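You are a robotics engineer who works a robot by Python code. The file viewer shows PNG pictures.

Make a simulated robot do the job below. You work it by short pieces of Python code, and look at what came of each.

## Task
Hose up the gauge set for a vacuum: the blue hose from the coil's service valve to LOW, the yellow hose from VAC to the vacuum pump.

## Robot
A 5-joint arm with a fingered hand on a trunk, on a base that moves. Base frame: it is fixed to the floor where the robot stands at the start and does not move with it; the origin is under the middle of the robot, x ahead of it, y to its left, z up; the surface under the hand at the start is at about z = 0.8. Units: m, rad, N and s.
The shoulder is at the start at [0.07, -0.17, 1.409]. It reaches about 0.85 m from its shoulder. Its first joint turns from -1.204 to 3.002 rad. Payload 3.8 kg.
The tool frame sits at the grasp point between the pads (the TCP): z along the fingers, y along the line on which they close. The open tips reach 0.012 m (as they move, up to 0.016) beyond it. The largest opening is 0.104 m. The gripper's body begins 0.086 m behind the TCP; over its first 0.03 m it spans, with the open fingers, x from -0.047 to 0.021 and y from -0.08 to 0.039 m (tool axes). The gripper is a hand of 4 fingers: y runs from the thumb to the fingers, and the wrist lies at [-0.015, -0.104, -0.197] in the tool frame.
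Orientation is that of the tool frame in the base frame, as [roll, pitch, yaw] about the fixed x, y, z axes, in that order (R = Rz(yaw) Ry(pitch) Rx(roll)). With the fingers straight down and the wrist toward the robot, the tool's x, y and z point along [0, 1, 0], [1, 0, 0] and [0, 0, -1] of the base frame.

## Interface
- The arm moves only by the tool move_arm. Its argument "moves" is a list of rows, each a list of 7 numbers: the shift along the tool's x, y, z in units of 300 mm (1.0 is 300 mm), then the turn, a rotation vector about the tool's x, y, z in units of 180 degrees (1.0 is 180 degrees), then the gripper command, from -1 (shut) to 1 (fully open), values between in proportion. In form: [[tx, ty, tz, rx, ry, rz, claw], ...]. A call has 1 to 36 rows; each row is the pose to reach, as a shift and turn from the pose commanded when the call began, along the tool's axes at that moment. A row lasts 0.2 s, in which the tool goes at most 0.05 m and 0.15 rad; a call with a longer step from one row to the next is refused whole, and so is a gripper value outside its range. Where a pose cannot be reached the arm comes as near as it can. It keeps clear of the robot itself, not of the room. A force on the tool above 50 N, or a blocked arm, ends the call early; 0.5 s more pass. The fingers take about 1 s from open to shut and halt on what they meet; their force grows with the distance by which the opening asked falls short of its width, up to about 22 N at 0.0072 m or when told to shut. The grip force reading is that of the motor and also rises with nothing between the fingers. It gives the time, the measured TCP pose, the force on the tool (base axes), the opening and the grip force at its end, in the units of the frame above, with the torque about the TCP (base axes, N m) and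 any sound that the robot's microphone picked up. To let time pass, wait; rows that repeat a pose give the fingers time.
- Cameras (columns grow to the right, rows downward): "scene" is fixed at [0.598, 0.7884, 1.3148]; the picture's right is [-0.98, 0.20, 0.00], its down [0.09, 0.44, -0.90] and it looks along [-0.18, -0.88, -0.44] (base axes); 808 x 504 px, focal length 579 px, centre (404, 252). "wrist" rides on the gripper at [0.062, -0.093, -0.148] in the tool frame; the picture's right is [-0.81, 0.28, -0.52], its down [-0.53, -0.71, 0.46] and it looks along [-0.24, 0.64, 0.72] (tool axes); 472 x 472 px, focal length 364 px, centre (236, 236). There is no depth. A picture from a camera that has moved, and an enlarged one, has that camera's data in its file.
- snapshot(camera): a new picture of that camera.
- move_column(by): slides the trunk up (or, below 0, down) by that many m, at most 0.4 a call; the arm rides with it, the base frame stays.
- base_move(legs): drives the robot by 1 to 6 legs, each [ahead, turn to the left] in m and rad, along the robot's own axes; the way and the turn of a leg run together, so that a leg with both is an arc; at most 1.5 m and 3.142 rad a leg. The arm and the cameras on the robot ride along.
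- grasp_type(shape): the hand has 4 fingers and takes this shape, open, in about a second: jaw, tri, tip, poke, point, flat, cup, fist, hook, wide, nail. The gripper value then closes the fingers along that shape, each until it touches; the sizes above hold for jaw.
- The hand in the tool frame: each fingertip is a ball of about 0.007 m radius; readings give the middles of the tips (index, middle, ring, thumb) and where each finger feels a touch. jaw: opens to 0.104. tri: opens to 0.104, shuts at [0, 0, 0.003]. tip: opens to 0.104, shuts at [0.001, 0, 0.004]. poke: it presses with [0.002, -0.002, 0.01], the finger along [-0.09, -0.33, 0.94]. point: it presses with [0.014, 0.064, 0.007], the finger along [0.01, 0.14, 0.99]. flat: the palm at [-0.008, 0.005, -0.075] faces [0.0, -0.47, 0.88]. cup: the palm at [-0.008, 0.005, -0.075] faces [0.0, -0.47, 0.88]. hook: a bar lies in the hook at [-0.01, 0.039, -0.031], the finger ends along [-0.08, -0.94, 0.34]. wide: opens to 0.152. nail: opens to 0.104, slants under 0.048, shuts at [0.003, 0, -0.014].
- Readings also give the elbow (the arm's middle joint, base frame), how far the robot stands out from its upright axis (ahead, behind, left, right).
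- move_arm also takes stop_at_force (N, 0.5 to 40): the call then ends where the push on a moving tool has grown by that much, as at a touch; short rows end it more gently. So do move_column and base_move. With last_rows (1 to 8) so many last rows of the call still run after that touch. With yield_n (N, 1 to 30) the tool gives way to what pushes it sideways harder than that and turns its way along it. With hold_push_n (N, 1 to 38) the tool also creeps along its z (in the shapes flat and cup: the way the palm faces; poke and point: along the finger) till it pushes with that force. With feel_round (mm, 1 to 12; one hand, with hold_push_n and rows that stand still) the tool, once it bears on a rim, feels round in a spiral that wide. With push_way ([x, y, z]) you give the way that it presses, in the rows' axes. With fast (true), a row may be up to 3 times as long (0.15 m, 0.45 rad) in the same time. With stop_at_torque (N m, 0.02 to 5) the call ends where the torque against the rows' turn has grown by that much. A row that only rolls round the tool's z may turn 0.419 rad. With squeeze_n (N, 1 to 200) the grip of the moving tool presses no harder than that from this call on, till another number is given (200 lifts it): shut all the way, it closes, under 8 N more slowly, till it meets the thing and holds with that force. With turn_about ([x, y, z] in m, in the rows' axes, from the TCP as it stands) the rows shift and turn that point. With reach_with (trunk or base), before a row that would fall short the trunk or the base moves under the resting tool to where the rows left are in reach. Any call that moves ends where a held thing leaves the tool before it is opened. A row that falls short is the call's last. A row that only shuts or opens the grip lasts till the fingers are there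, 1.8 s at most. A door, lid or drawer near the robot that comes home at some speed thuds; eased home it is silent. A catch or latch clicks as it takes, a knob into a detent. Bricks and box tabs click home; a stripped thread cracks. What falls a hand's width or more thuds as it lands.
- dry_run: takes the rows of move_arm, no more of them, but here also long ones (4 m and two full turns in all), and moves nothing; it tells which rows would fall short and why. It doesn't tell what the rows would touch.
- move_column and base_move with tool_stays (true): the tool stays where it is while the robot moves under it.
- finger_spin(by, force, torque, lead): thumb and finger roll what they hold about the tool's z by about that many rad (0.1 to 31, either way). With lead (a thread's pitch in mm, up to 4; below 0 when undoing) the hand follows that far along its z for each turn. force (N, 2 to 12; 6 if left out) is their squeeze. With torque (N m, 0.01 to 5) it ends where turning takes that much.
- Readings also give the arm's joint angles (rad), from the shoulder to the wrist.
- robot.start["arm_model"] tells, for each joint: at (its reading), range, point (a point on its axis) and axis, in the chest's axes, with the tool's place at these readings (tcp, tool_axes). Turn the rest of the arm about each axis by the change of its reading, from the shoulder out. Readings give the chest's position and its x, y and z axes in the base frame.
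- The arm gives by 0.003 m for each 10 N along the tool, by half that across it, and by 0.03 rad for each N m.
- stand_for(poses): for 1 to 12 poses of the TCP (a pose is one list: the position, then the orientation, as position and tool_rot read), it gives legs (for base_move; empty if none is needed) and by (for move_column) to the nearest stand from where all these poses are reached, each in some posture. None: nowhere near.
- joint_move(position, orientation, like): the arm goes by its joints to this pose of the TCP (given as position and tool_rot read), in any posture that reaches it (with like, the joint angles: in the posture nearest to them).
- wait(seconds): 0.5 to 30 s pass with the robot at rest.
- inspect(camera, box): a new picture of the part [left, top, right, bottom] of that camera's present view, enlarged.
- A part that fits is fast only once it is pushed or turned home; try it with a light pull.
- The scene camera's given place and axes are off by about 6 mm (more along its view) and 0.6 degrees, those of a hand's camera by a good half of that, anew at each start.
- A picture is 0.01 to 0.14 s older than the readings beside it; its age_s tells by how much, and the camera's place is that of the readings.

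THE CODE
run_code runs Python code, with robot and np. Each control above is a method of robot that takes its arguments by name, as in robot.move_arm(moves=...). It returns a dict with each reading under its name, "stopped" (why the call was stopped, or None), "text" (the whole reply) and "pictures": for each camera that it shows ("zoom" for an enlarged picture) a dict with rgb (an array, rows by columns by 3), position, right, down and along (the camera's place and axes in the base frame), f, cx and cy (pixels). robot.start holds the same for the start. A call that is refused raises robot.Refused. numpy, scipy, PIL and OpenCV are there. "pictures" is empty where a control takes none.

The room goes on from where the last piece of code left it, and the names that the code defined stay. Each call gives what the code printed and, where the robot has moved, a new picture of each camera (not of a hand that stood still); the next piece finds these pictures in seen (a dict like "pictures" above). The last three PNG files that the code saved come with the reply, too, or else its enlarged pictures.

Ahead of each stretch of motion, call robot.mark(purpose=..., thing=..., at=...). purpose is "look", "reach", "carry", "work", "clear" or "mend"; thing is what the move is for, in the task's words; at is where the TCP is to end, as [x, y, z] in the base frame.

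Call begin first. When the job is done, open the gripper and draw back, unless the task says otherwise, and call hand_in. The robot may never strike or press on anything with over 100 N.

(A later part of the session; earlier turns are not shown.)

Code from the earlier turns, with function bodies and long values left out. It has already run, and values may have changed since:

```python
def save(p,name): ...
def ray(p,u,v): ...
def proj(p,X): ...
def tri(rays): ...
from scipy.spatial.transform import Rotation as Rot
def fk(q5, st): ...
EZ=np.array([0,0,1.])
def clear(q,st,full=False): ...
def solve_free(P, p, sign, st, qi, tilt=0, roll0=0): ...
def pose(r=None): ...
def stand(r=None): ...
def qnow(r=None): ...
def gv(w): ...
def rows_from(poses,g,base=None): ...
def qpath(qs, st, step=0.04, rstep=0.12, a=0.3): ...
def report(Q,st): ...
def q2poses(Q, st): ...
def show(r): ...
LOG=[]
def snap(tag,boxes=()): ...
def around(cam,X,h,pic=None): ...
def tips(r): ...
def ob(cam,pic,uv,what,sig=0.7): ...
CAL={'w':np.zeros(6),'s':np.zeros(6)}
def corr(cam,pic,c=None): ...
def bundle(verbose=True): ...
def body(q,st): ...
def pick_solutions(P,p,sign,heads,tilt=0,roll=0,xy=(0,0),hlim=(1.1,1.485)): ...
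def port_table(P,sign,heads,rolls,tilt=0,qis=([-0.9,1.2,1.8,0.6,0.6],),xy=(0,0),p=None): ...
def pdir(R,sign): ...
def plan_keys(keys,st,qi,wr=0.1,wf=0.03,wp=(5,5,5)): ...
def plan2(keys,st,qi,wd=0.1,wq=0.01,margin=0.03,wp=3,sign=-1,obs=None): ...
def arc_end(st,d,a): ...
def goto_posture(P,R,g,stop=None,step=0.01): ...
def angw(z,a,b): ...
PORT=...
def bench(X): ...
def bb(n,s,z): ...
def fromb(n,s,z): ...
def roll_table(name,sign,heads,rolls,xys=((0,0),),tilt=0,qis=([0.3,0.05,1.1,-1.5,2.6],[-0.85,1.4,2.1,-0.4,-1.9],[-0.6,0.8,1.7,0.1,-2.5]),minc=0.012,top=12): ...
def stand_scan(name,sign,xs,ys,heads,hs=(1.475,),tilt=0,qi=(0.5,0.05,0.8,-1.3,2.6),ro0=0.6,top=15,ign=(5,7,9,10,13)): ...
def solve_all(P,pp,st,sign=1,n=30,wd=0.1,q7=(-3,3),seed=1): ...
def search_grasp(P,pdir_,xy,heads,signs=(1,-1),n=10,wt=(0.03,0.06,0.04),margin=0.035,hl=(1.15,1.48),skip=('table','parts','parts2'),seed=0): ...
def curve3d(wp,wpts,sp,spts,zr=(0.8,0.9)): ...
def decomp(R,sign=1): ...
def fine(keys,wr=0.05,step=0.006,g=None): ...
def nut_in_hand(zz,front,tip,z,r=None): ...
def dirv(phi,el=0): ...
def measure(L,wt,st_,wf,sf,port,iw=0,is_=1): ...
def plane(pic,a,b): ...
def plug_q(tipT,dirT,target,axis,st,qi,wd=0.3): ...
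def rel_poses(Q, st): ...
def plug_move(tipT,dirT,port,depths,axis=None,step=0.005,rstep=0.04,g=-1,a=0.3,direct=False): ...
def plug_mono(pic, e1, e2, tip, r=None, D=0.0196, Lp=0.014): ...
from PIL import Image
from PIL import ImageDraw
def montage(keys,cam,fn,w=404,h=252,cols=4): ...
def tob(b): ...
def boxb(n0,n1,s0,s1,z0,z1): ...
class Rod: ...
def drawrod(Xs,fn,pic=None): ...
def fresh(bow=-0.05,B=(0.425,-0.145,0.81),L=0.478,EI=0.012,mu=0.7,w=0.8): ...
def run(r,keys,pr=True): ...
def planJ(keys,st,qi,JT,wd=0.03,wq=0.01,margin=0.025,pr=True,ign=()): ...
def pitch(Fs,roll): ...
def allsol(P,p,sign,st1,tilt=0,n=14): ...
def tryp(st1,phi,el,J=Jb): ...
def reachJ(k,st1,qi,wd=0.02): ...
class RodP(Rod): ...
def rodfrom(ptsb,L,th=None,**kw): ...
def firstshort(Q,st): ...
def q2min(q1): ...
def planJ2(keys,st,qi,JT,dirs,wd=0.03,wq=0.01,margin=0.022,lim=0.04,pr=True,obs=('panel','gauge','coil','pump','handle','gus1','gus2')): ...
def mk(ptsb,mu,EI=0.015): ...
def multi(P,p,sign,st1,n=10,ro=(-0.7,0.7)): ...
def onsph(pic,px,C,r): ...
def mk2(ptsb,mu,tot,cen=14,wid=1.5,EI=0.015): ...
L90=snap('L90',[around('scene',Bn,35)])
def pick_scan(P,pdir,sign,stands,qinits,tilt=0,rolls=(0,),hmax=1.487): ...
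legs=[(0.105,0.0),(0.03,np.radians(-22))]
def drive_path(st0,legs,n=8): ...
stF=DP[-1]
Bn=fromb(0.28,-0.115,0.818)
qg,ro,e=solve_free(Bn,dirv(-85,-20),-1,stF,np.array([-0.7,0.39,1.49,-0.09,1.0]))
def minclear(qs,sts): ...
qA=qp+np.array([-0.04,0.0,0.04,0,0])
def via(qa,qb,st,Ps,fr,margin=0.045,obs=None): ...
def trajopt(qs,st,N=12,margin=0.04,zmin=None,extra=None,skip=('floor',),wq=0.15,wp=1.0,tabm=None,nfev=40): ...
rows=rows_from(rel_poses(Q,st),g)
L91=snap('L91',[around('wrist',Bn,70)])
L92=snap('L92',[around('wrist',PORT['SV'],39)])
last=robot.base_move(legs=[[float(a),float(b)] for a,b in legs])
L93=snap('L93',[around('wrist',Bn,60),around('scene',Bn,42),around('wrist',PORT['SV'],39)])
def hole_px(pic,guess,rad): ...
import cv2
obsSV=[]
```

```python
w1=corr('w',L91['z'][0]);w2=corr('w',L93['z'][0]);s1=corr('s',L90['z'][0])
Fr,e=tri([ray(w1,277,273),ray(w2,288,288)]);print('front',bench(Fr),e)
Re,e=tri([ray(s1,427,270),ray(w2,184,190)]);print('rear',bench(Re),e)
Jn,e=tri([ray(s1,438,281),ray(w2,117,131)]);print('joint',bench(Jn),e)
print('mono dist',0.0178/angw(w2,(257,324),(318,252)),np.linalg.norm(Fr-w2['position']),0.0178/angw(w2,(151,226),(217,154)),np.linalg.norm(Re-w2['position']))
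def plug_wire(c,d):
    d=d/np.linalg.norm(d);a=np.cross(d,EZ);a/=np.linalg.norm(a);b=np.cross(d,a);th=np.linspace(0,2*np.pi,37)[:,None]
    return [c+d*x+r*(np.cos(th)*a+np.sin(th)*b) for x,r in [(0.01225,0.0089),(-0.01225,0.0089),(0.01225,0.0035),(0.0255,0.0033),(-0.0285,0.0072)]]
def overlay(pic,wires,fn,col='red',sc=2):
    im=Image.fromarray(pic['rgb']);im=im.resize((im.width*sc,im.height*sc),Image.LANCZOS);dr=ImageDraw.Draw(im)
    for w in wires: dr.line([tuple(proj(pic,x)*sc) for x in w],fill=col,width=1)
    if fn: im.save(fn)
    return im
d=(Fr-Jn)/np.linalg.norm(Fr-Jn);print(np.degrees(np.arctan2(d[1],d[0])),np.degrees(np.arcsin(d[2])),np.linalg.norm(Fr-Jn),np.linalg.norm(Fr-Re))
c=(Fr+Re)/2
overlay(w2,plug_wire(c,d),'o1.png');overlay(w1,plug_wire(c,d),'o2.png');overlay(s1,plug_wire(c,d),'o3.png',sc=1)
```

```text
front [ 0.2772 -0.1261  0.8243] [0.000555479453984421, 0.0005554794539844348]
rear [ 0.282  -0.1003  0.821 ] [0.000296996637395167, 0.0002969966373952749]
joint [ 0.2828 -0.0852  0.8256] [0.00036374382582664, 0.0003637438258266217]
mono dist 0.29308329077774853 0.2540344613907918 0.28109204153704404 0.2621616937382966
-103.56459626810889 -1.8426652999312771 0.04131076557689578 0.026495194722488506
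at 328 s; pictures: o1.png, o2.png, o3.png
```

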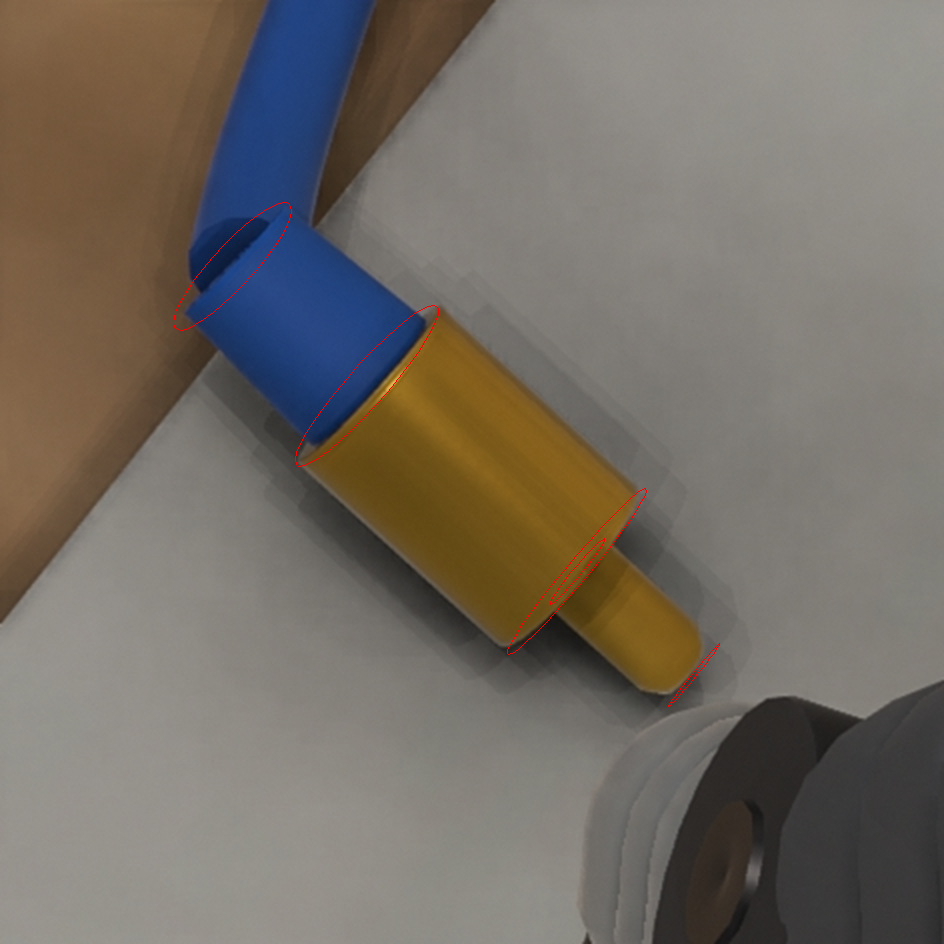

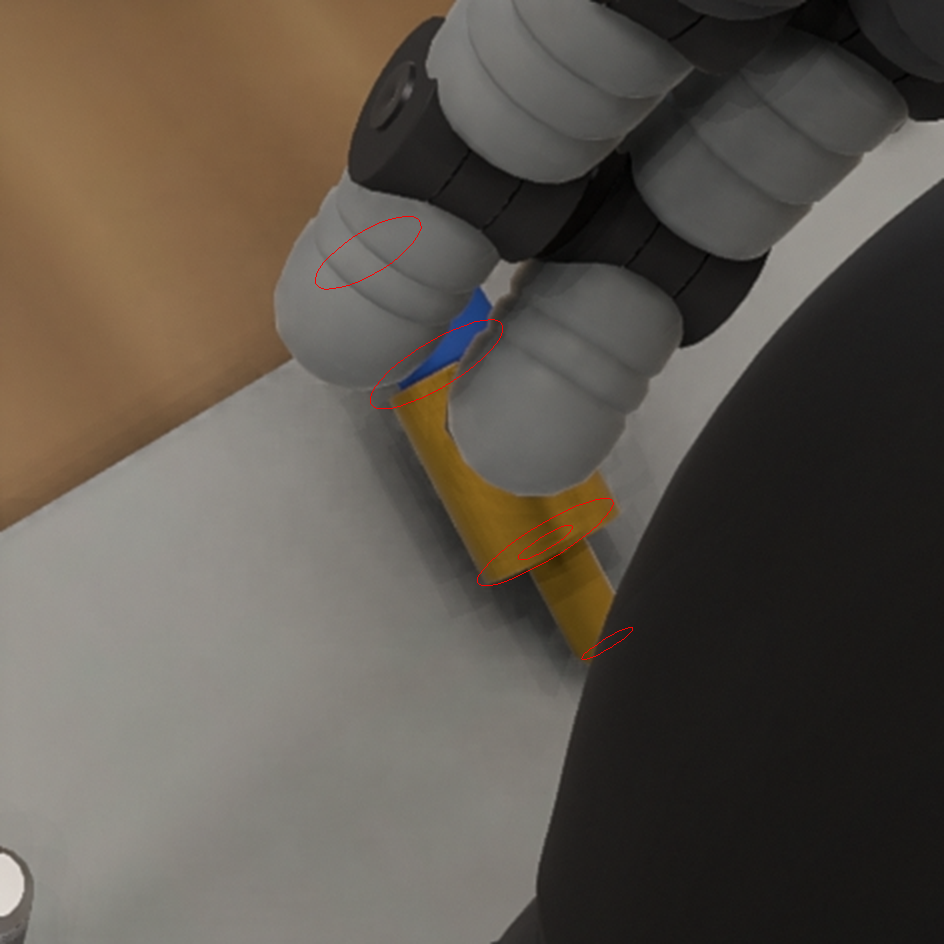

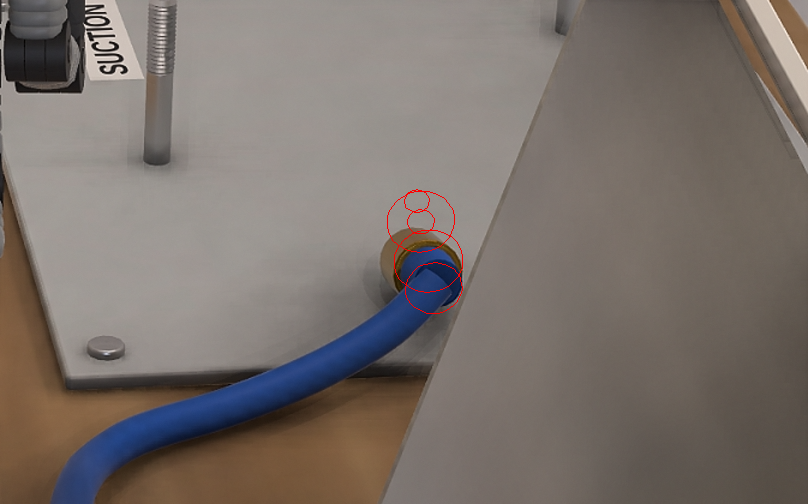

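```python
Fr,e=tri([ray(s1,411,259),ray(w2,288,288)]);print('front',bench(Fr),e)
d=(Fr-Jn)/np.linalg.norm(Fr-Jn);print(np.degrees(np.arctan2(d[1],d[0])),np.degrees(np.arcsin(d[2])),np.linalg.norm(Fr-Jn),np.linalg.norm(Fr-Re))
c=(Fr+Re)/2;print(bench(c),'tip',bench(Fr+0.014*d))
a=overlay(w2,plug_wire(c,d),None);b=overlay(w1,plug_wire(c,d),None);im=Image.new('RGB',(1888,944));im.paste(a,(0,0));im.paste(b,(944,0));im.save('o1.png')
overlay(s1,plug_wire(c,d),'o3.png',sc=1)
```

```text
front [ 0.2804 -0.1244  0.8119] [0.00018895205829228443, 0.0001889520582921897]
-99.25561264106676 -19.239789079225446 0.04151953263392425 0.025785022904564556
[ 0.2812 -0.1123  0.8165] tip [ 0.2796 -0.1376  0.8073]
at 328 s; pictures: o1.png, o3.png
```

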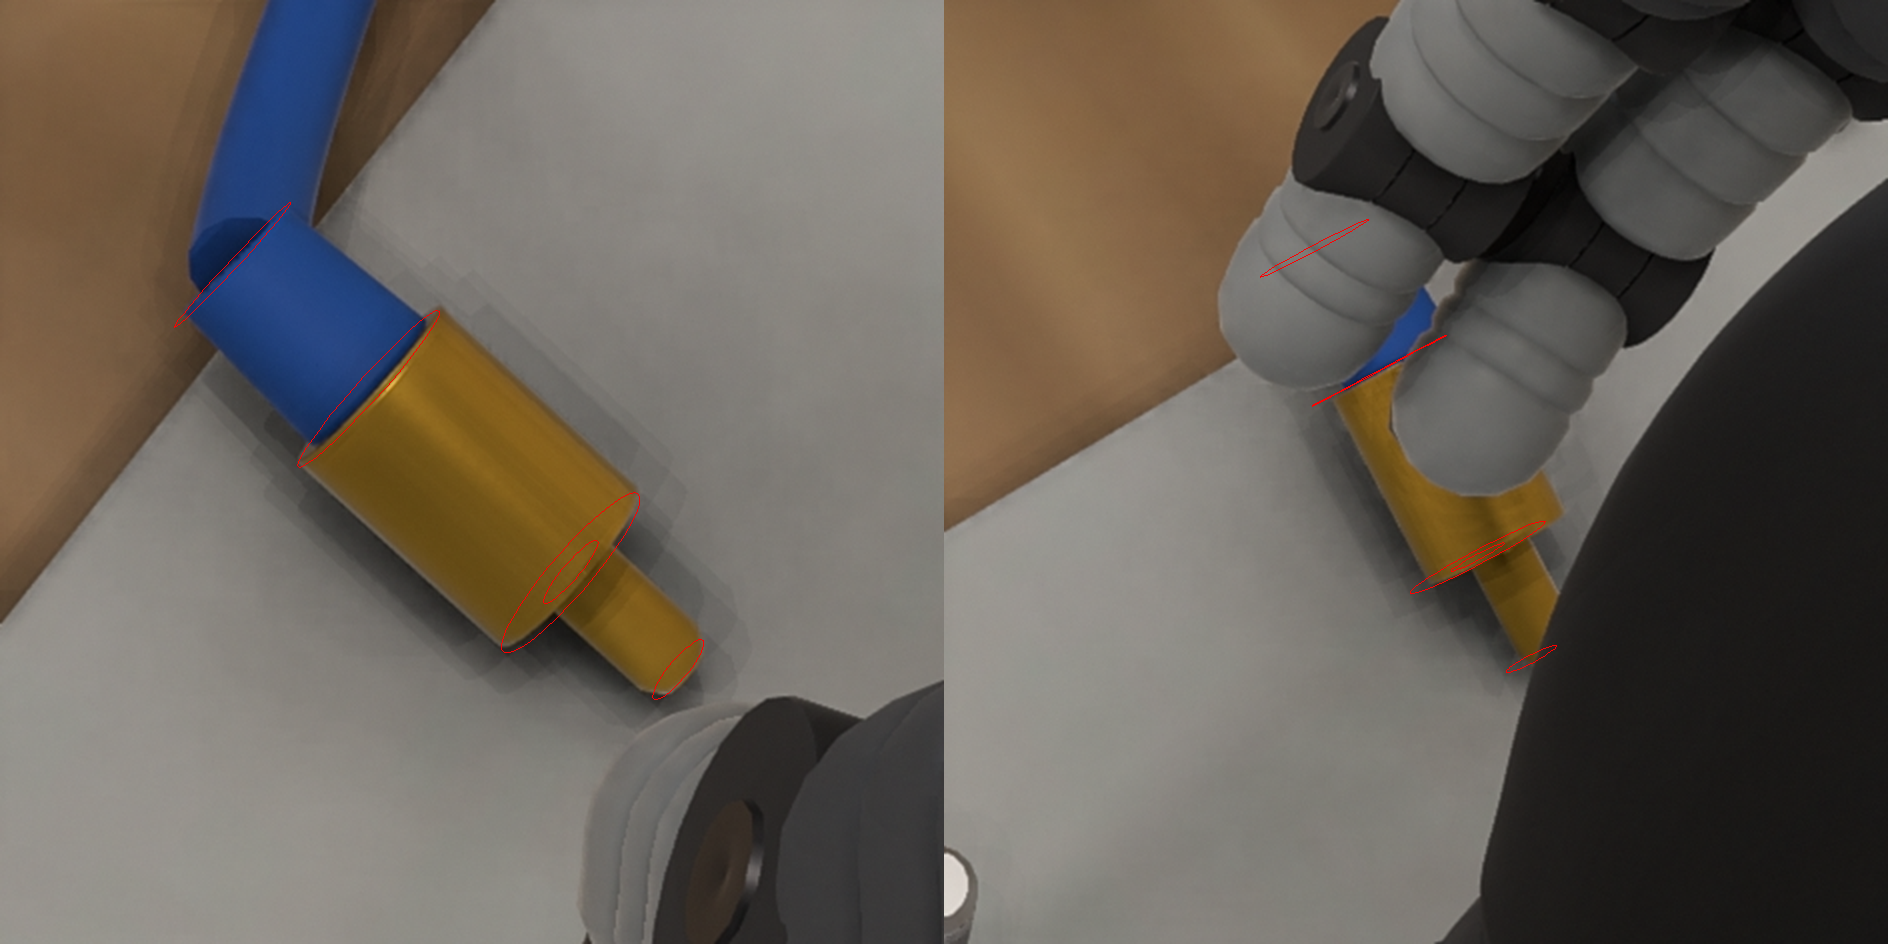

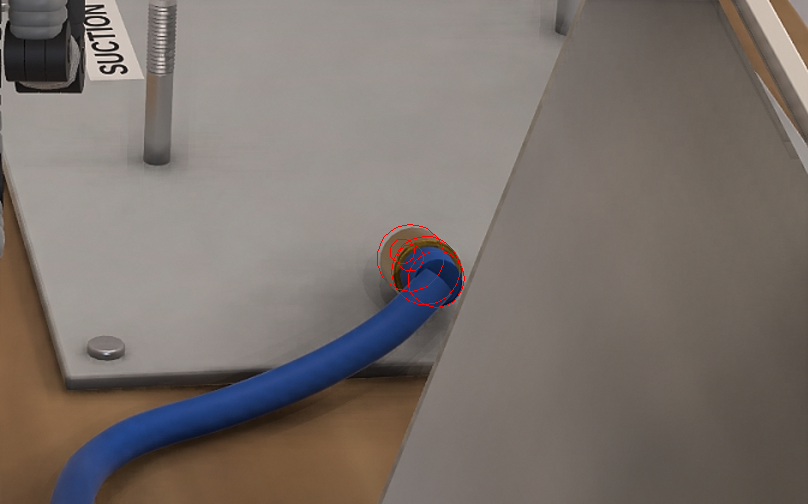

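```python
cB,dB=c.copy(),d.copy();st=stand()
for h in (st[3],1.45,1.42):
    s_=np.r_[st[:3],h]
    q,ro,e=solve_free(cB,dB,-1,s_,qg);print(h,q.round(3),np.degrees(ro).round(1),e,clear(q,s_,True))
print(pose()[0]-fk(qnow(),st)[0],Rot.from_matrix(pose()[1]@fk(qnow(),st)[1].T).as_rotvec())
```

```text
1.4821 [-0.673  0.251  1.607 -0.416  1.092] 12.6 5.722492511337255e-14 {'table': (0.028, 10), 'stud': (0.026, 8), 'stud3': (0.046, 12)}
1.45 [-0.735  0.288  1.757 -0.507  1.132] 12.7 6.73022544440223e-12 {'table': (0.028, 10), 'stud': (0.026, 8), 'stud3': (0.046, 12)}
1.42 [-0.788  0.33   1.888 -0.588  1.176] 13.0 1.535928763621749e-08 {'table': (0.028, 10), 'stud': (0.026, 8), 'stud3': (0.046, 12)}
[ 0.0028 -0.001   0.0008] [ 0.0006 -0.0014  0.0004]
at 328 s; pictures: none, as the robot has not moved
```

```python
dH=dirv(-91,-20);off=pose()[0]-fk(qnow(),st)[0]
q,ro,e=solve_free(cB,dH,-1,st,qg);Rg=fk(q,st)[1];print(np.degrees(ro))
NT=np.array([-0.0015,0,0.0025])
Pg=cB-Rg@NT
qg,ro,e=solve_free(Pg-off,dH,-1,st,q)
qm,ro1,e=solve_free(Pg-off-Rg[:,2]*0.045,dH,-1,st,qg)
q1,ro1,e=solve_free(Pg-off-Rg[:,2]*0.02,dH,-1,st,qg);print(q1,np.degrees(ro1))
Q=qpath([qnow(),qm,q1],st,step=0.018,rstep=0.08);report(Q,st)
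rows=rows_from(rel_poses(Q,st),np.linspace(gv(0.048),gv(0.04),len(Q)));t=robot.dry_run(moves=rows)['text'];print(t)
if 'every row is in reach' in t:
    robot.mark(purpose='reach',thing='blue hose, free end',at=[float(v) for v in Pg])
    last=robot.move_arm(moves=rows);show(last)
    L94=snap('L94',[around('wrist',cB,70),around('scene',cB,42),around('wrist',PORT['SV'],39)])
```

```text
7.418378263994243
[-0.735   0.2895  1.6702 -0.3374  1.0178] 7.673101141802305
6 rows; end [ 0.2684 -0.1454  0.8372] [-0.74  0.29  1.67 -0.34  1.02] {'stud': (0.038, 8), 'stud3': (0.047, 12), 'table': (0.052, 13)}
every row is in reach
fingertips at the last pose, as now bent (base frame): [[0.301, -0.136, 0.833], [0.3, -0.152, 0.827], [0.269, -0.189, 0.881], [0.236, -0.147, 0.839]]
{'t': 329.7, 'stopped': None, 'position': [0.2679, -0.1475, 0.8383], 'tool_rot': [-3.006, -0.352, 1.551], 'force': [-0.1, 0.1, 0.1], 'moment': [-0.03, 0.0, -0.04], 'gripper_width': 0.0411, 'gripper_force': 0.0, 'joint angles': [-0.74, 0.291, 0.0, 1.67, 0.0, -0.335, 1.023], 'chest position': [-0.0386, -0.0683, 1.4821], 'robot x, y, heading': [-0.0393, -0.0682, 0.645]}
fingertips: [[0.0099, 0.0271, 0.0042], [-0.0088, 0.0266, 0.0046], [-0.025, -0.0085, -0.0564], [-0.0001, -0.0279, 0.0028]]
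joints allow a turn about the tool's z of: [0.0, 0.0]
at 330 s; pictures: scene, wrist, z1.png, z2.png, z3.png
```

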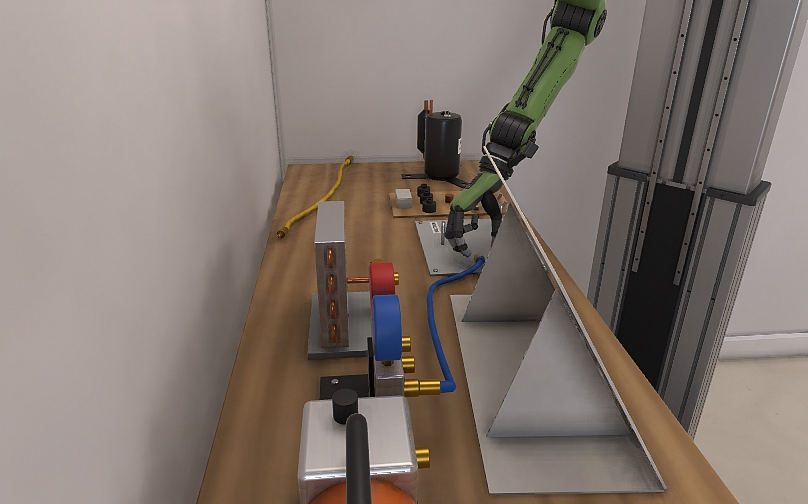

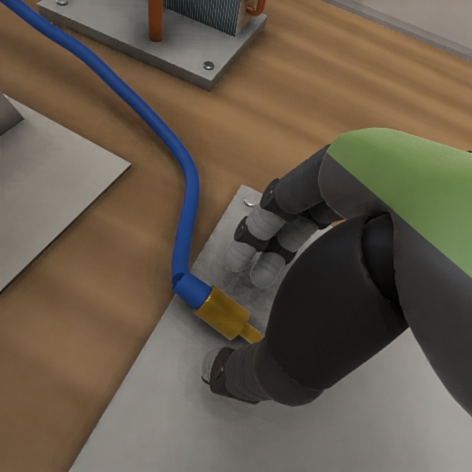

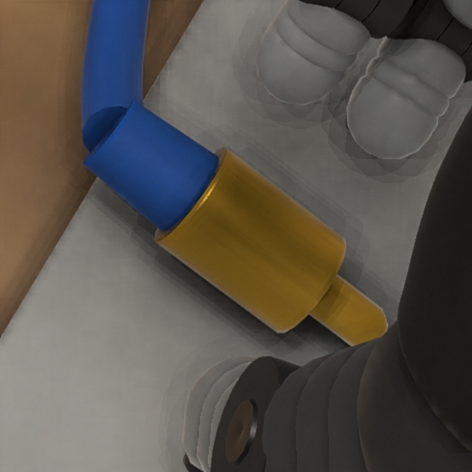

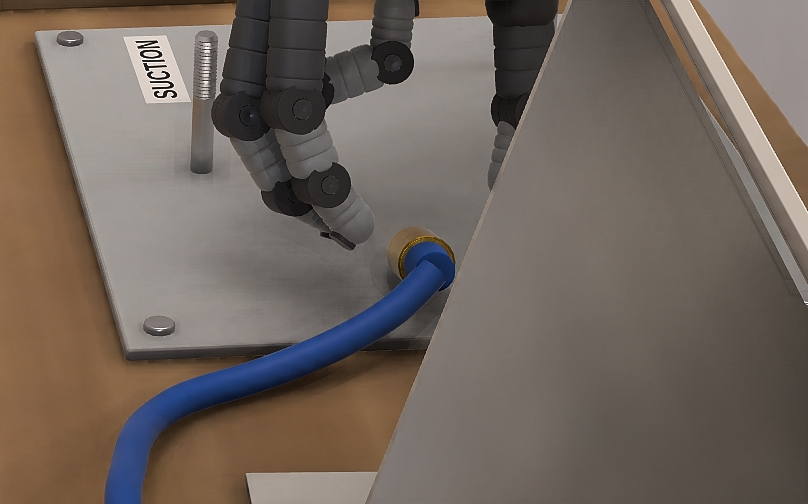

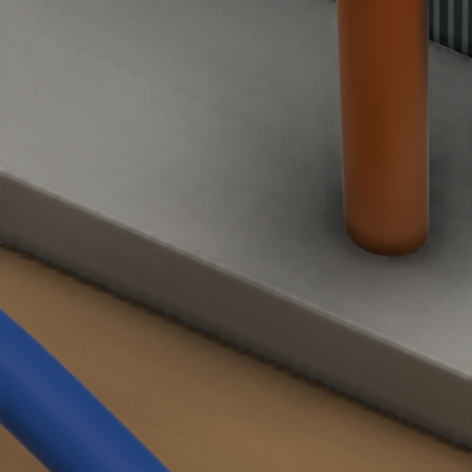

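```python
w3=corr('w',L94['z'][0])
Fr,e1=tri([ray(s1,411,259),ray(w3,314.5,288)]);Re,e2=tri([ray(s1,427,270),ray(w3,191,193.5)]);p,R=pose()
c=(Fr+Re)/2;d=(Fr-Re)/np.linalg.norm(Fr-Re);print(bench(c),bench(cB),e1,e2,np.linalg.norm(Fr-Re),'in tool',R.T@(c-p),R.T@d, 'D',angw(w3,(156,238),(226,149))*np.linalg.norm(Re-w3['position']))
for L in LOG:
    r=L['r']
    if r.get('gripper_force',0)>5 and r.get('gripper_width',0)>0.012 and r.get('shape')=='tri': print(L['tag'],r['gripper_width'],r['fingertips'][0],r['fingertips'][1],r['fingertips'][3])
```

```text
[ 0.2818 -0.1117  0.817 ] [ 0.2812 -0.1123  0.8165] [0.0007115604155550885, 0.0007115604155548867] [0.0006987631674802604, 0.0006987631674801206] 0.02529958059357462 in tool [0.0001 0.0041 0.0223] [-0.9914 -0.1282  0.0254] D 0.017248640896974088
out1 0.0121 [0.0083, 0.0115, 0.0031] [-0.0091, 0.0103, 0.0027] [0.0013, -0.0136, 0.0021]
A5 0.0133 [0.0093, 0.0132, 0.004] [-0.0086, 0.0133, 0.0026] [0.0002, -0.0144, 0.0026]
A6 0.0122 [0.008, 0.0126, 0.0042] [-0.0093, 0.0146, 0.0031] [0.0002, -0.0144, 0.0026]
A7 0.0126 [0.0072, 0.013, 0.0041] [-0.0083, 0.0122, 0.0033] [0.0002, -0.0144, 0.0026]
63 0.0122 [0.0076, 0.0126, 0.0042] [-0.009, 0.012, 0.0041] [0.0015, -0.0144, 0.0028]
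at 330 s; pictures: none, as the robot has not moved
```

```python
st=stand();off=pose()[0]-fk(qnow(),st)[0];p,R=pose()
NT=np.array([-0.0005,0.0005,0.003]);Pg=c-R@NT
xd=-fk(qnow(),st)[1][:,0]
qa,ro,e=solve_free(Pg-off-R[:,2]*0.009,xd,-1,st,qnow());qb,ro,e=solve_free(Pg-off,xd,-1,st,qnow());print(np.degrees(ro),e)
Q=qpath([qnow(),qa,qb],st,step=0.007,rstep=0.05);report(Q,st)
rows=rows_from(rel_poses(Q,st),np.linspace(gv(0.037),gv(0.03),len(Q)));t=robot.dry_run(moves=rows)['text'];print(t)
if 'every row is in reach' in t:
    robot.mark(purpose='reach',thing='blue hose, free end',at=[float(v) for v in Pg])
    last=robot.move_arm(moves=rows,stop_at_force=3);show(last)
    L95=snap('L95',[around('wrist',cB,70),around('scene',cB,42)]);p,R=pose();print(R.T@(c-p))
```

```text
7.63594315033959 3.5642900559533606e-09
4 rows; end [ 0.2672 -0.1404  0.8187] [-0.69  0.25  1.59 -0.3   0.98] {'table': (0.033, 13), 'stud': (0.03, 8), 'stud3': (0.043, 12)}
every row is in reach
fingertips at the last pose, as now bent (base frame): [[0.297, -0.129, 0.816], [0.296, -0.146, 0.809], [0.269, -0.182, 0.864], [0.242, -0.139, 0.82]]
{'t': 331.4, 'stopped': "stopped in row 4: the force on the tool changed by as much as was asked; the commanded pose now lies on the row's line, as far along as the tool got", 'position': [0.273, -0.1403, 0.8219], 'tool_rot': [-3.015, -0.349, 1.554], 'force': [0.0, 0.8, 3.9], 'moment': [0.01, -0.04, -0.01], 'gripper_width': 0.0315, 'gripper_force': 0.0, 'joint angles': [-0.688, 0.262, 0.0, 1.595, 0.0, -0.304, 0.986], 'chest position': [-0.0378, -0.0697, 1.4831], 'robot x, y, heading': [-0.0393, -0.0682, 0.645]}
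fingertips: [[0.0089, 0.0221, 0.004], [-0.0089, 0.0212, 0.0038], [-0.0251, -0.0067, -0.0556], [0.0005, -0.0228, 0.0038]]
touch: [-, [-0.0144, 0.019, 0.0107], -, -]
joints allow a turn about the tool's z of: [0.0, 0.0]
stopped in row 4: the force on the tool changed by as much as was asked; the commanded pose now lies on the row's line, as far along as the tool got
[-0.0011 -0.0033  0.0052]
at 331 s; pictures: scene, wrist, z1.png, z2.png
```

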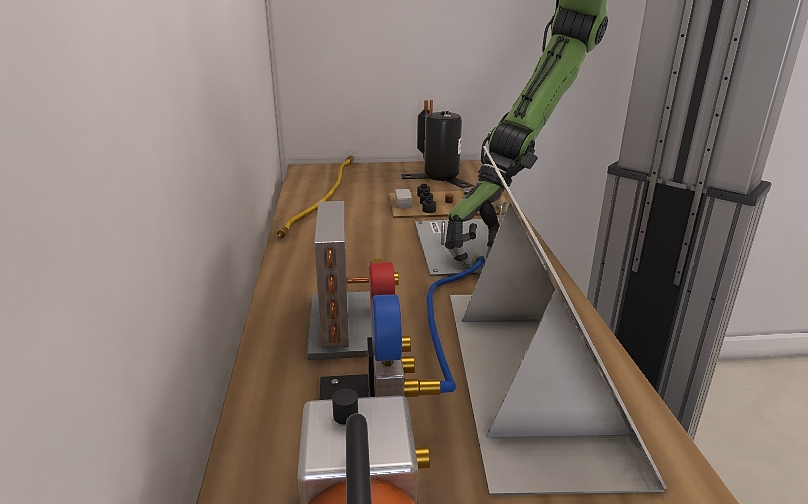

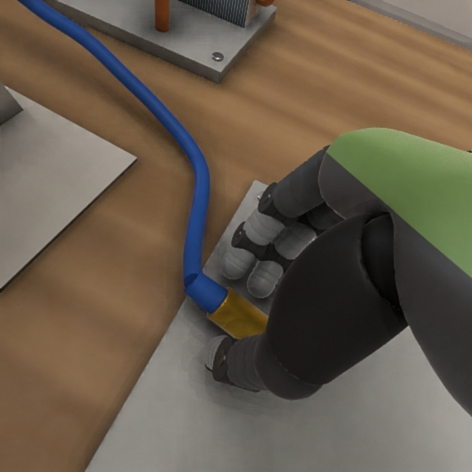

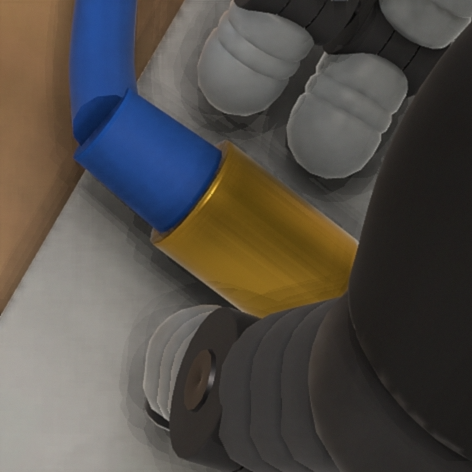

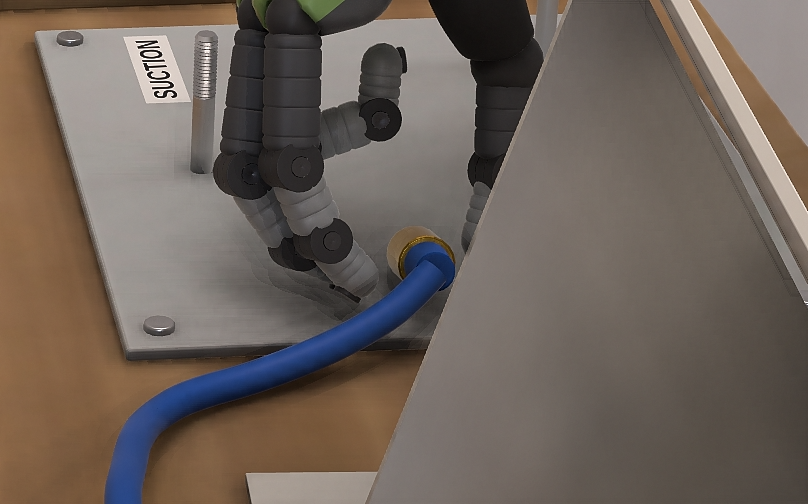

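```python
w4=corr('w',L95['z'][0]);s4=corr('s',L95['z'][1]);p,R=pose()
Re2,e2=tri([ray(s1,427,270),ray(w4,190,189.5)]);print(R.T@(Re2-p),e2,R.T@(Re2+d*0.01225-p))
tips=np.array(last['fingertips']);th=np.linspace(0,2*np.pi,30)[:,None]
def ball(pic,C,r): return C+r*(np.cos(th)*pic['right']+np.sin(th)*pic['down'])
print([ (p+R@t).round(4) for t in tips])
a=overlay(w4,plug_wire(Re2+d*0.01225,d)+[ball(w4,p+R@t,0.007) for t in tips],'o1.png')
b=overlay(s4,plug_wire(c,d)+[ball(s4,p+R@t,0.007) for t in tips],'o2.png')
```

```text
[ 0.0112 -0.0019  0.005 ] [0.0005404478864215349, 0.0005404478864216821] [-0.0009 -0.0035  0.0053]
[array([ 0.2946, -0.13  ,  0.8186]), array([ 0.2934, -0.1468,  0.8128]), array([ 0.2727, -0.183 ,  0.8659]), array([ 0.2499, -0.1391,  0.8212])]
at 331 s; pictures: o1.png, o2.png
```

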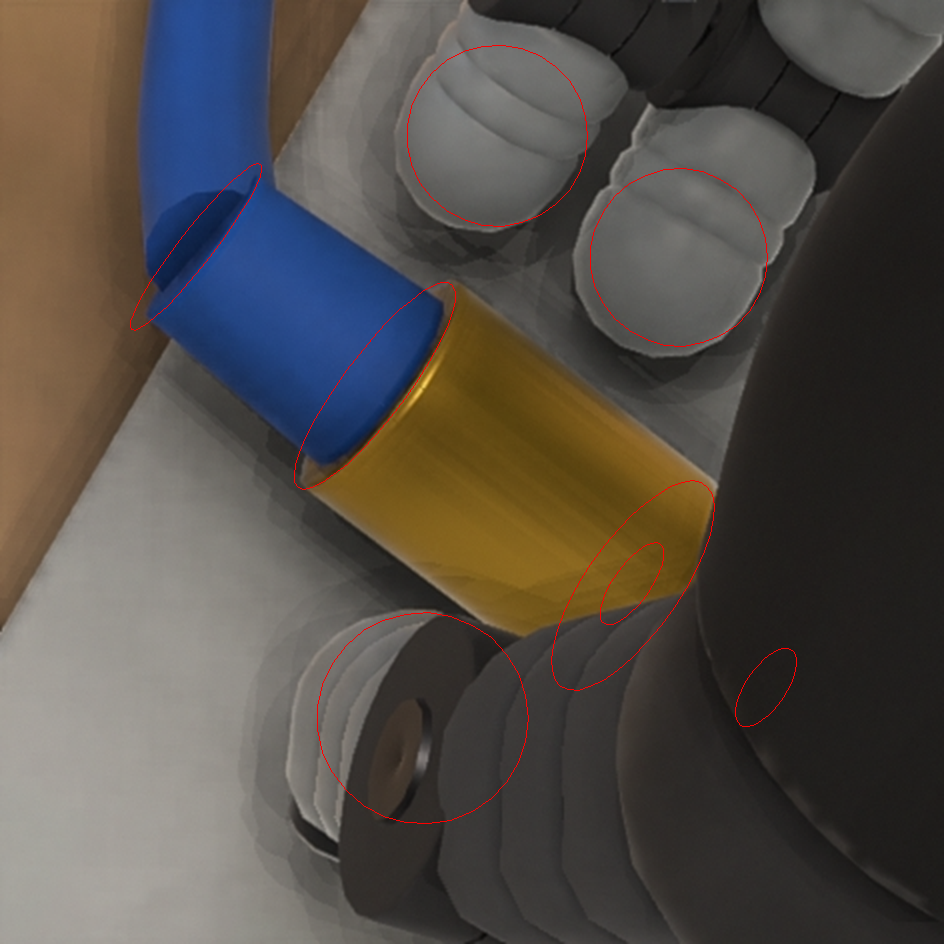

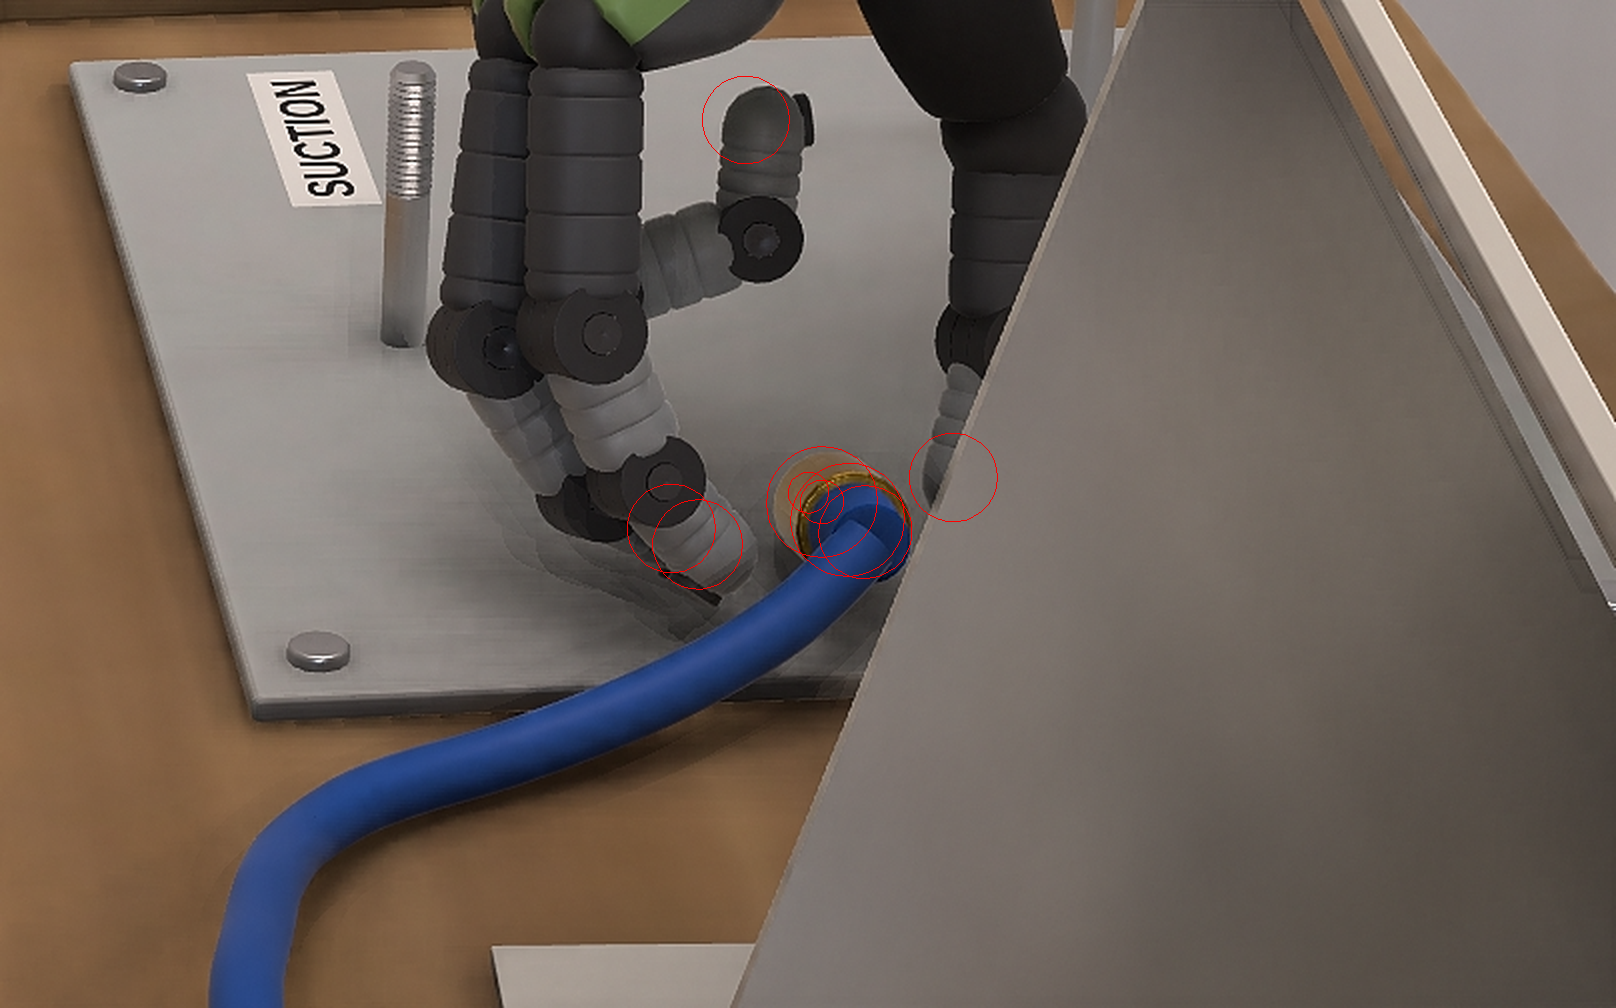

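```python
robot.mark(purpose='reach',thing='blue hose, free end',at=[float(v) for v in pose()[0]])
last=robot.move_arm(moves=[[0,0,0,0,0,0,-1]],squeeze_n=200);show(last)
L96=snap('L96',[around('wrist',pose()[0],70),around('scene',cB,42)])
```

```text
{'t': 333.1, 'stopped': None, 'position': [0.2721, -0.1406, 0.8216], 'tool_rot': [-3.013, -0.349, 1.553], 'force': [0.4, -0.7, 2.1], 'moment': [-0.02, -0.02, -0.09], 'gripper_width': 0.0107, 'gripper_force': 22.0, 'joint angles': [-0.689, 0.262, 0.0, 1.595, 0.0, -0.304, 0.988], 'chest position': [-0.0376, -0.0699, 1.4831], 'robot x, y, heading': [-0.0393, -0.0682, 0.645]}
mean force: [0.21, -0.06, 1.21]
fingertips: [[0.0089, 0.0111, 0.0039], [-0.0082, 0.0108, 0.0044], [-0.0249, -0.007, -0.061], [0.0008, -0.015, 0.0023]]
touch: [[0.0086, 0.0065, 0.0052], [-0.0084, 0.0057, 0.0051], -, [0.0007, -0.0106, 0.0034]]
joints allow a turn about the tool's z of: [0.0, 0.0]
at 333 s; pictures: scene, wrist, z1.png, z2.png
```

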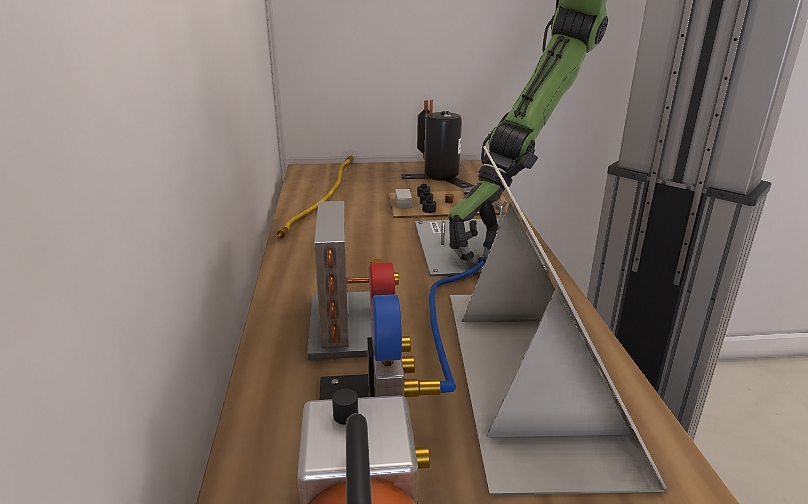

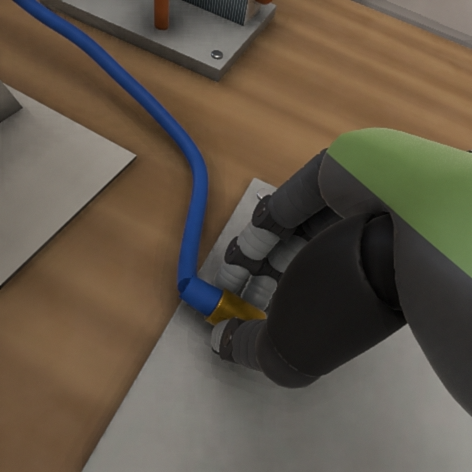

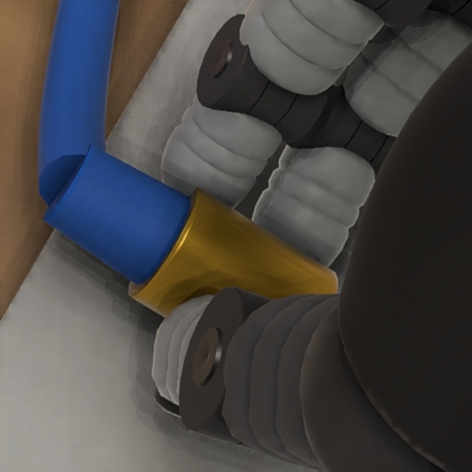

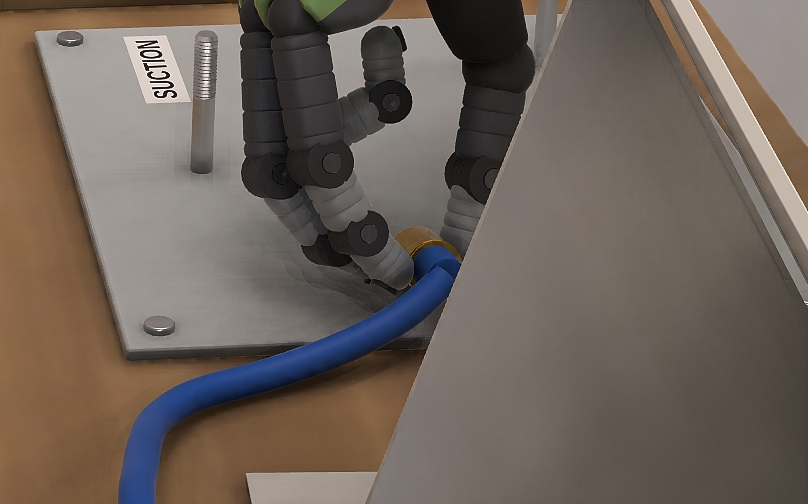

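```python
for L in LOG:
    r=L['r']
    if r.get('gripper_force',0)>5 and r.get('gripper_width',0)>0.008 and r.get('shape')=='tri' and r.get('touch'):
        try:
            T=r['touch'];F=r['fingertips'];ang=[]
            for i in (0,1,3):
                if T[i] is None or T[i]=='-': ang.append(None);continue
                v=np.array(T[i])-np.array(F[i]);ang.append(round(float(np.degrees(np.arctan2(v[2],abs(v[1]))))))
            print(L['tag'],r['gripper_width'],ang,T)
        except Exception as e: print(L['tag'],e,r['touch'])
```

```text
lift1 0.0086 [-4, -16, -5] [[0.0081, 0.0058, 0.004], [-0.009, 0.0056, 0.0031], None, [-0.0009, -0.0104, 0.003]]
floor3 0.0117 [-28, -18, 8] [[0.0086, 0.0084, 0.0021], [-0.0106, 0.0082, 0.0032], None, [0.0003, -0.0101, 0.0028]]
floor4 0.0117 [-5, 6, 0] [[0.0107, 0.0071, 0.0029], [-0.0092, 0.0069, 0.0036], None, [0.0009, -0.009, 0.0032]]
out1 0.0121 [5, 31, 3] [[0.0082, 0.0081, 0.0034], [-0.008, 0.0059, 0.0053], None, [0.001, -0.0097, 0.0023]]
out2 0.0111 [-24, 0, 1] [[0.0082, 0.008, 0.003], [-0.0081, 0.0074, 0.0043], None, [0.0004, -0.0096, 0.0021]]
up1 0.0116 [-20, 2, 14] [[0.0083, 0.0079, 0.0033], [-0.0072, 0.0078, 0.0044], None, [0.0003, -0.0091, 0.0033]]
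up2 0.0103 [-23, 23, -3] [[0.0073, 0.008, 0.0031], [-0.0095, 0.0056, 0.005], None, [0.0004, -0.0084, 0.0028]]
A5 0.0133 [4, -11, 4] [[0.0085, 0.0091, 0.0043], [-0.0085, 0.0091, 0.0018], None, [-0.0009, -0.0085, 0.003]]
A6 0.0122 [-7, -10, 8] [[0.008, 0.0091, 0.0038], [-0.0094, 0.0094, 0.0022], None, [0.0006, -0.0089, 0.0034]]
A7 0.0126 [-14, -22, 6] [[0.0086, 0.0087, 0.003], [-0.0078, 0.009, 0.002], None, [-0.0001, -0.0093, 0.0031]]
preLOW 0.0113 [-1, -7, 4] [[0.0088, 0.0079, 0.0037], [-0.0092, 0.0105, 0.0026], None, [-0.0007, -0.0085, 0.0039]]
preLOW2 0.0112 [-4, -13, -2] [[0.0081, 0.008, 0.0035], [-0.0099, 0.0099, 0.0021], None, [-0.0013, -0.009, 0.0038]]
inLOW 0.0112 [-17, 8, -11] [[0.01, 0.0075, 0.0023], [-0.0087, 0.0106, 0.0036], None, [-0.0007, -0.0092, 0.003]]
inLOW2 0.0116 [-8, 4, 12] [[0.0088, 0.0071, 0.0031], [-0.0091, 0.0103, 0.0031], None, [-0.0042, -0.0084, 0.0033]]
inLOW3 0.0116 [-34, 2, 16] [[0.0089, 0.0074, 0.0018], [-0.0095, 0.0096, 0.003], None, [-0.0053, -0.0082, 0.0034]]
unload 0.0111 [1, -4, 17] [[0.0087, 0.0081, 0.0037], [-0.0088, 0.0099, 0.0027], None, [-0.0042, -0.0077, 0.0038]]
52 0.0119 [-4, -16, 4] [[0.0082, 0.0068, 0.0042], [-0.0097, 0.008, 0.003], None, [-0.0002, -0.0092, 0.003]]
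53 0.0106 [-12, -4, -6] [[0.0065, 0.0066, 0.0031], [-0.009, 0.0066, 0.0036], None, [-0.0011, -0.01, 0.0031]]
63 0.0122 [-5, -4, -4] [[0.0088, 0.0089, 0.0039], [-0.0087, 0.0075, 0.0038], None, [-0.0001, -0.009, 0.0024]]
64 0.0112 [23, -31, 10] [[0.0087, 0.0095, 0.0048], [-0.0108, 0.0081, 0.0034], None, [-0.0002, -0.0094, 0.0037]]
65 0.0102 [-1, -3, 2] [[0.009, 0.0078, 0.0036], [-0.0079, 0.0077, 0.0041], None, [0.0006, -0.0089, 0.0035]]
85 0.009 [9, 11, 20] [[0.0081, 0.0065, 0.005], [-0.0094, 0.0054, 0.0043], None, [-0.0007, -0.0113, 0.0043]]
L96 0.0107 [16, 8, 14] [[0.0086, 0.0065, 0.0052], [-0.0084, 0.0057, 0.0051], None, [0.0007, -0.0106, 0.0034]]
at 333 s; pictures: none, as the robot has not moved
```

```python
LT={L['tag']:L for L in LOG}
ims=[]
for t in ['A6','52','63','85','L96']:
    im=Image.fromarray(LT[t]['w']['rgb']).crop((165,240,295,370)).resize((390,390),Image.LANCZOS);dr=ImageDraw.Draw(im)
    for k in range(0,390,60): dr.line([(k,0),(k,390)],fill=(255,0,0));dr.line([(0,k),(390,k)],fill=(255,0,0))
    dr.text((5,5),t,fill='white');ims.append(im)
o=Image.new('RGB',(390*5,390));[o.paste(im,(390*i,0)) for i,im in enumerate(ims)];o.save('o1.png')
w5=corr('w',L96['z'][0]);s5=corr('s',L96['z'][1]);p,R=pose()
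Re3,e=tri([ray(w5,(131+198)/2,(291+188)/2),ray(s5,435,264)]);print(R.T@(Re3-p),e,bench(Re3))
```

```text
[ 0.0117 -0.0034  0.0061] [0.0007486692543782773, 0.0007486692543783666] [ 0.2796 -0.0998  0.8203]
at 333 s; pictures: o1.png
```

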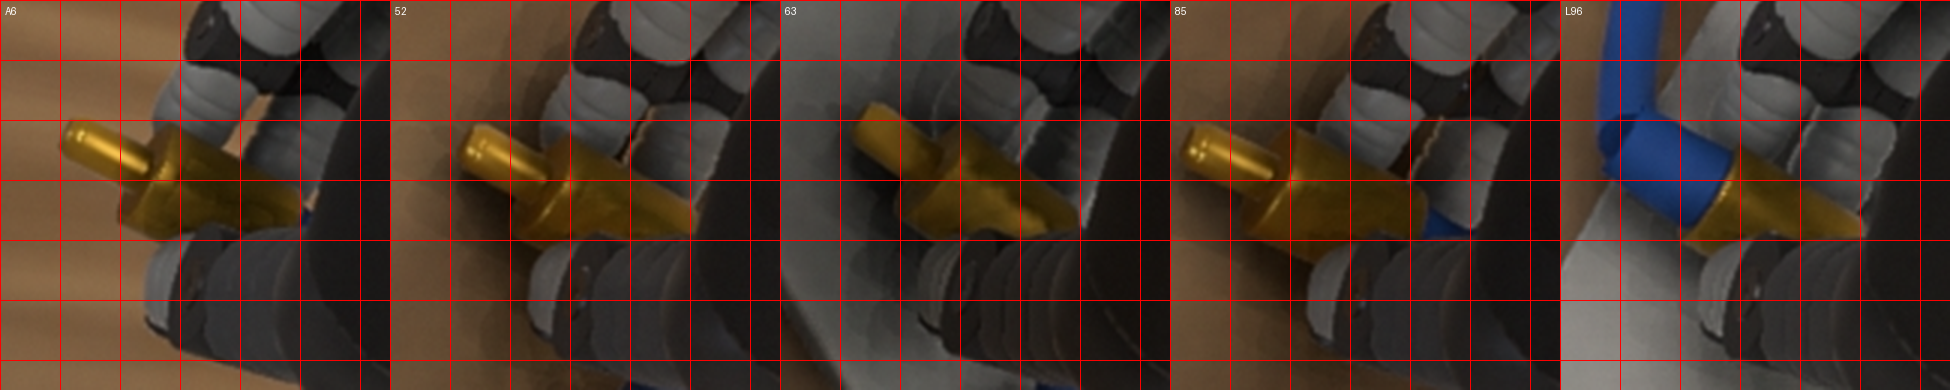

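```python
st=stand();p,R=pose();pf,Rf,_=fk(qnow(),st);off=p-pf
JT=np.array([0.028,-0.0025,0.0052]);J0=p+R@JT;print(decomp(R,-1),bench(J0))
qs=[qnow()]
for ph in (-84,-77):
    dH=dirv(ph,-19.5);q=qs[-1]
    for it in range(4):
        q,ro,e=solve_free(J0-off-fk(q,st)[1]@JT+EZ*0.0005,dH,-1,st,q)
    qs.append(q);print(q.round(3),np.degrees(ro).round(1),e,clear(q,st,True))
Q=qpath(qs,st,step=0.01,rstep=0.09);report(Q,st)
rows=rows_from(rel_poses(Q,st),-1);t=robot.dry_run(moves=rows)['text'];print(t)
```

```text
{'phi': np.float64(-91.0), 'tilt': np.float64(-20.0), 'roll': np.float64(6.9)} [ 0.2794 -0.0848  0.8266]
[-0.692  0.266  1.568 -0.207  0.89 ] 2.7 1.0386211025946176e-13 {'table': (0.04, 13), 'stud': (0.033, 8), 'stud3': (0.051, 12)}
[-0.692  0.267  1.514 -0.059  0.799] -3.2 3.086721538334935e-11 {'table': (0.04, 12), 'stud': (0.035, 8), 'stud3': (0.052, 12)}
4 rows; end [ 0.2783 -0.1407  0.8235] [-0.69  0.27  1.51 -0.06  0.8 ] {'table': (0.038, 13), 'stud': (0.031, 8), 'stud3': (0.049, 12)}
every row is in reach
fingertips at the last pose, as now bent (base frame): [[0.285, -0.127, 0.822], [0.289, -0.143, 0.817], [0.276, -0.184, 0.871], [0.262, -0.141, 0.82]]
at 333 s; pictures: scene, wrist
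```

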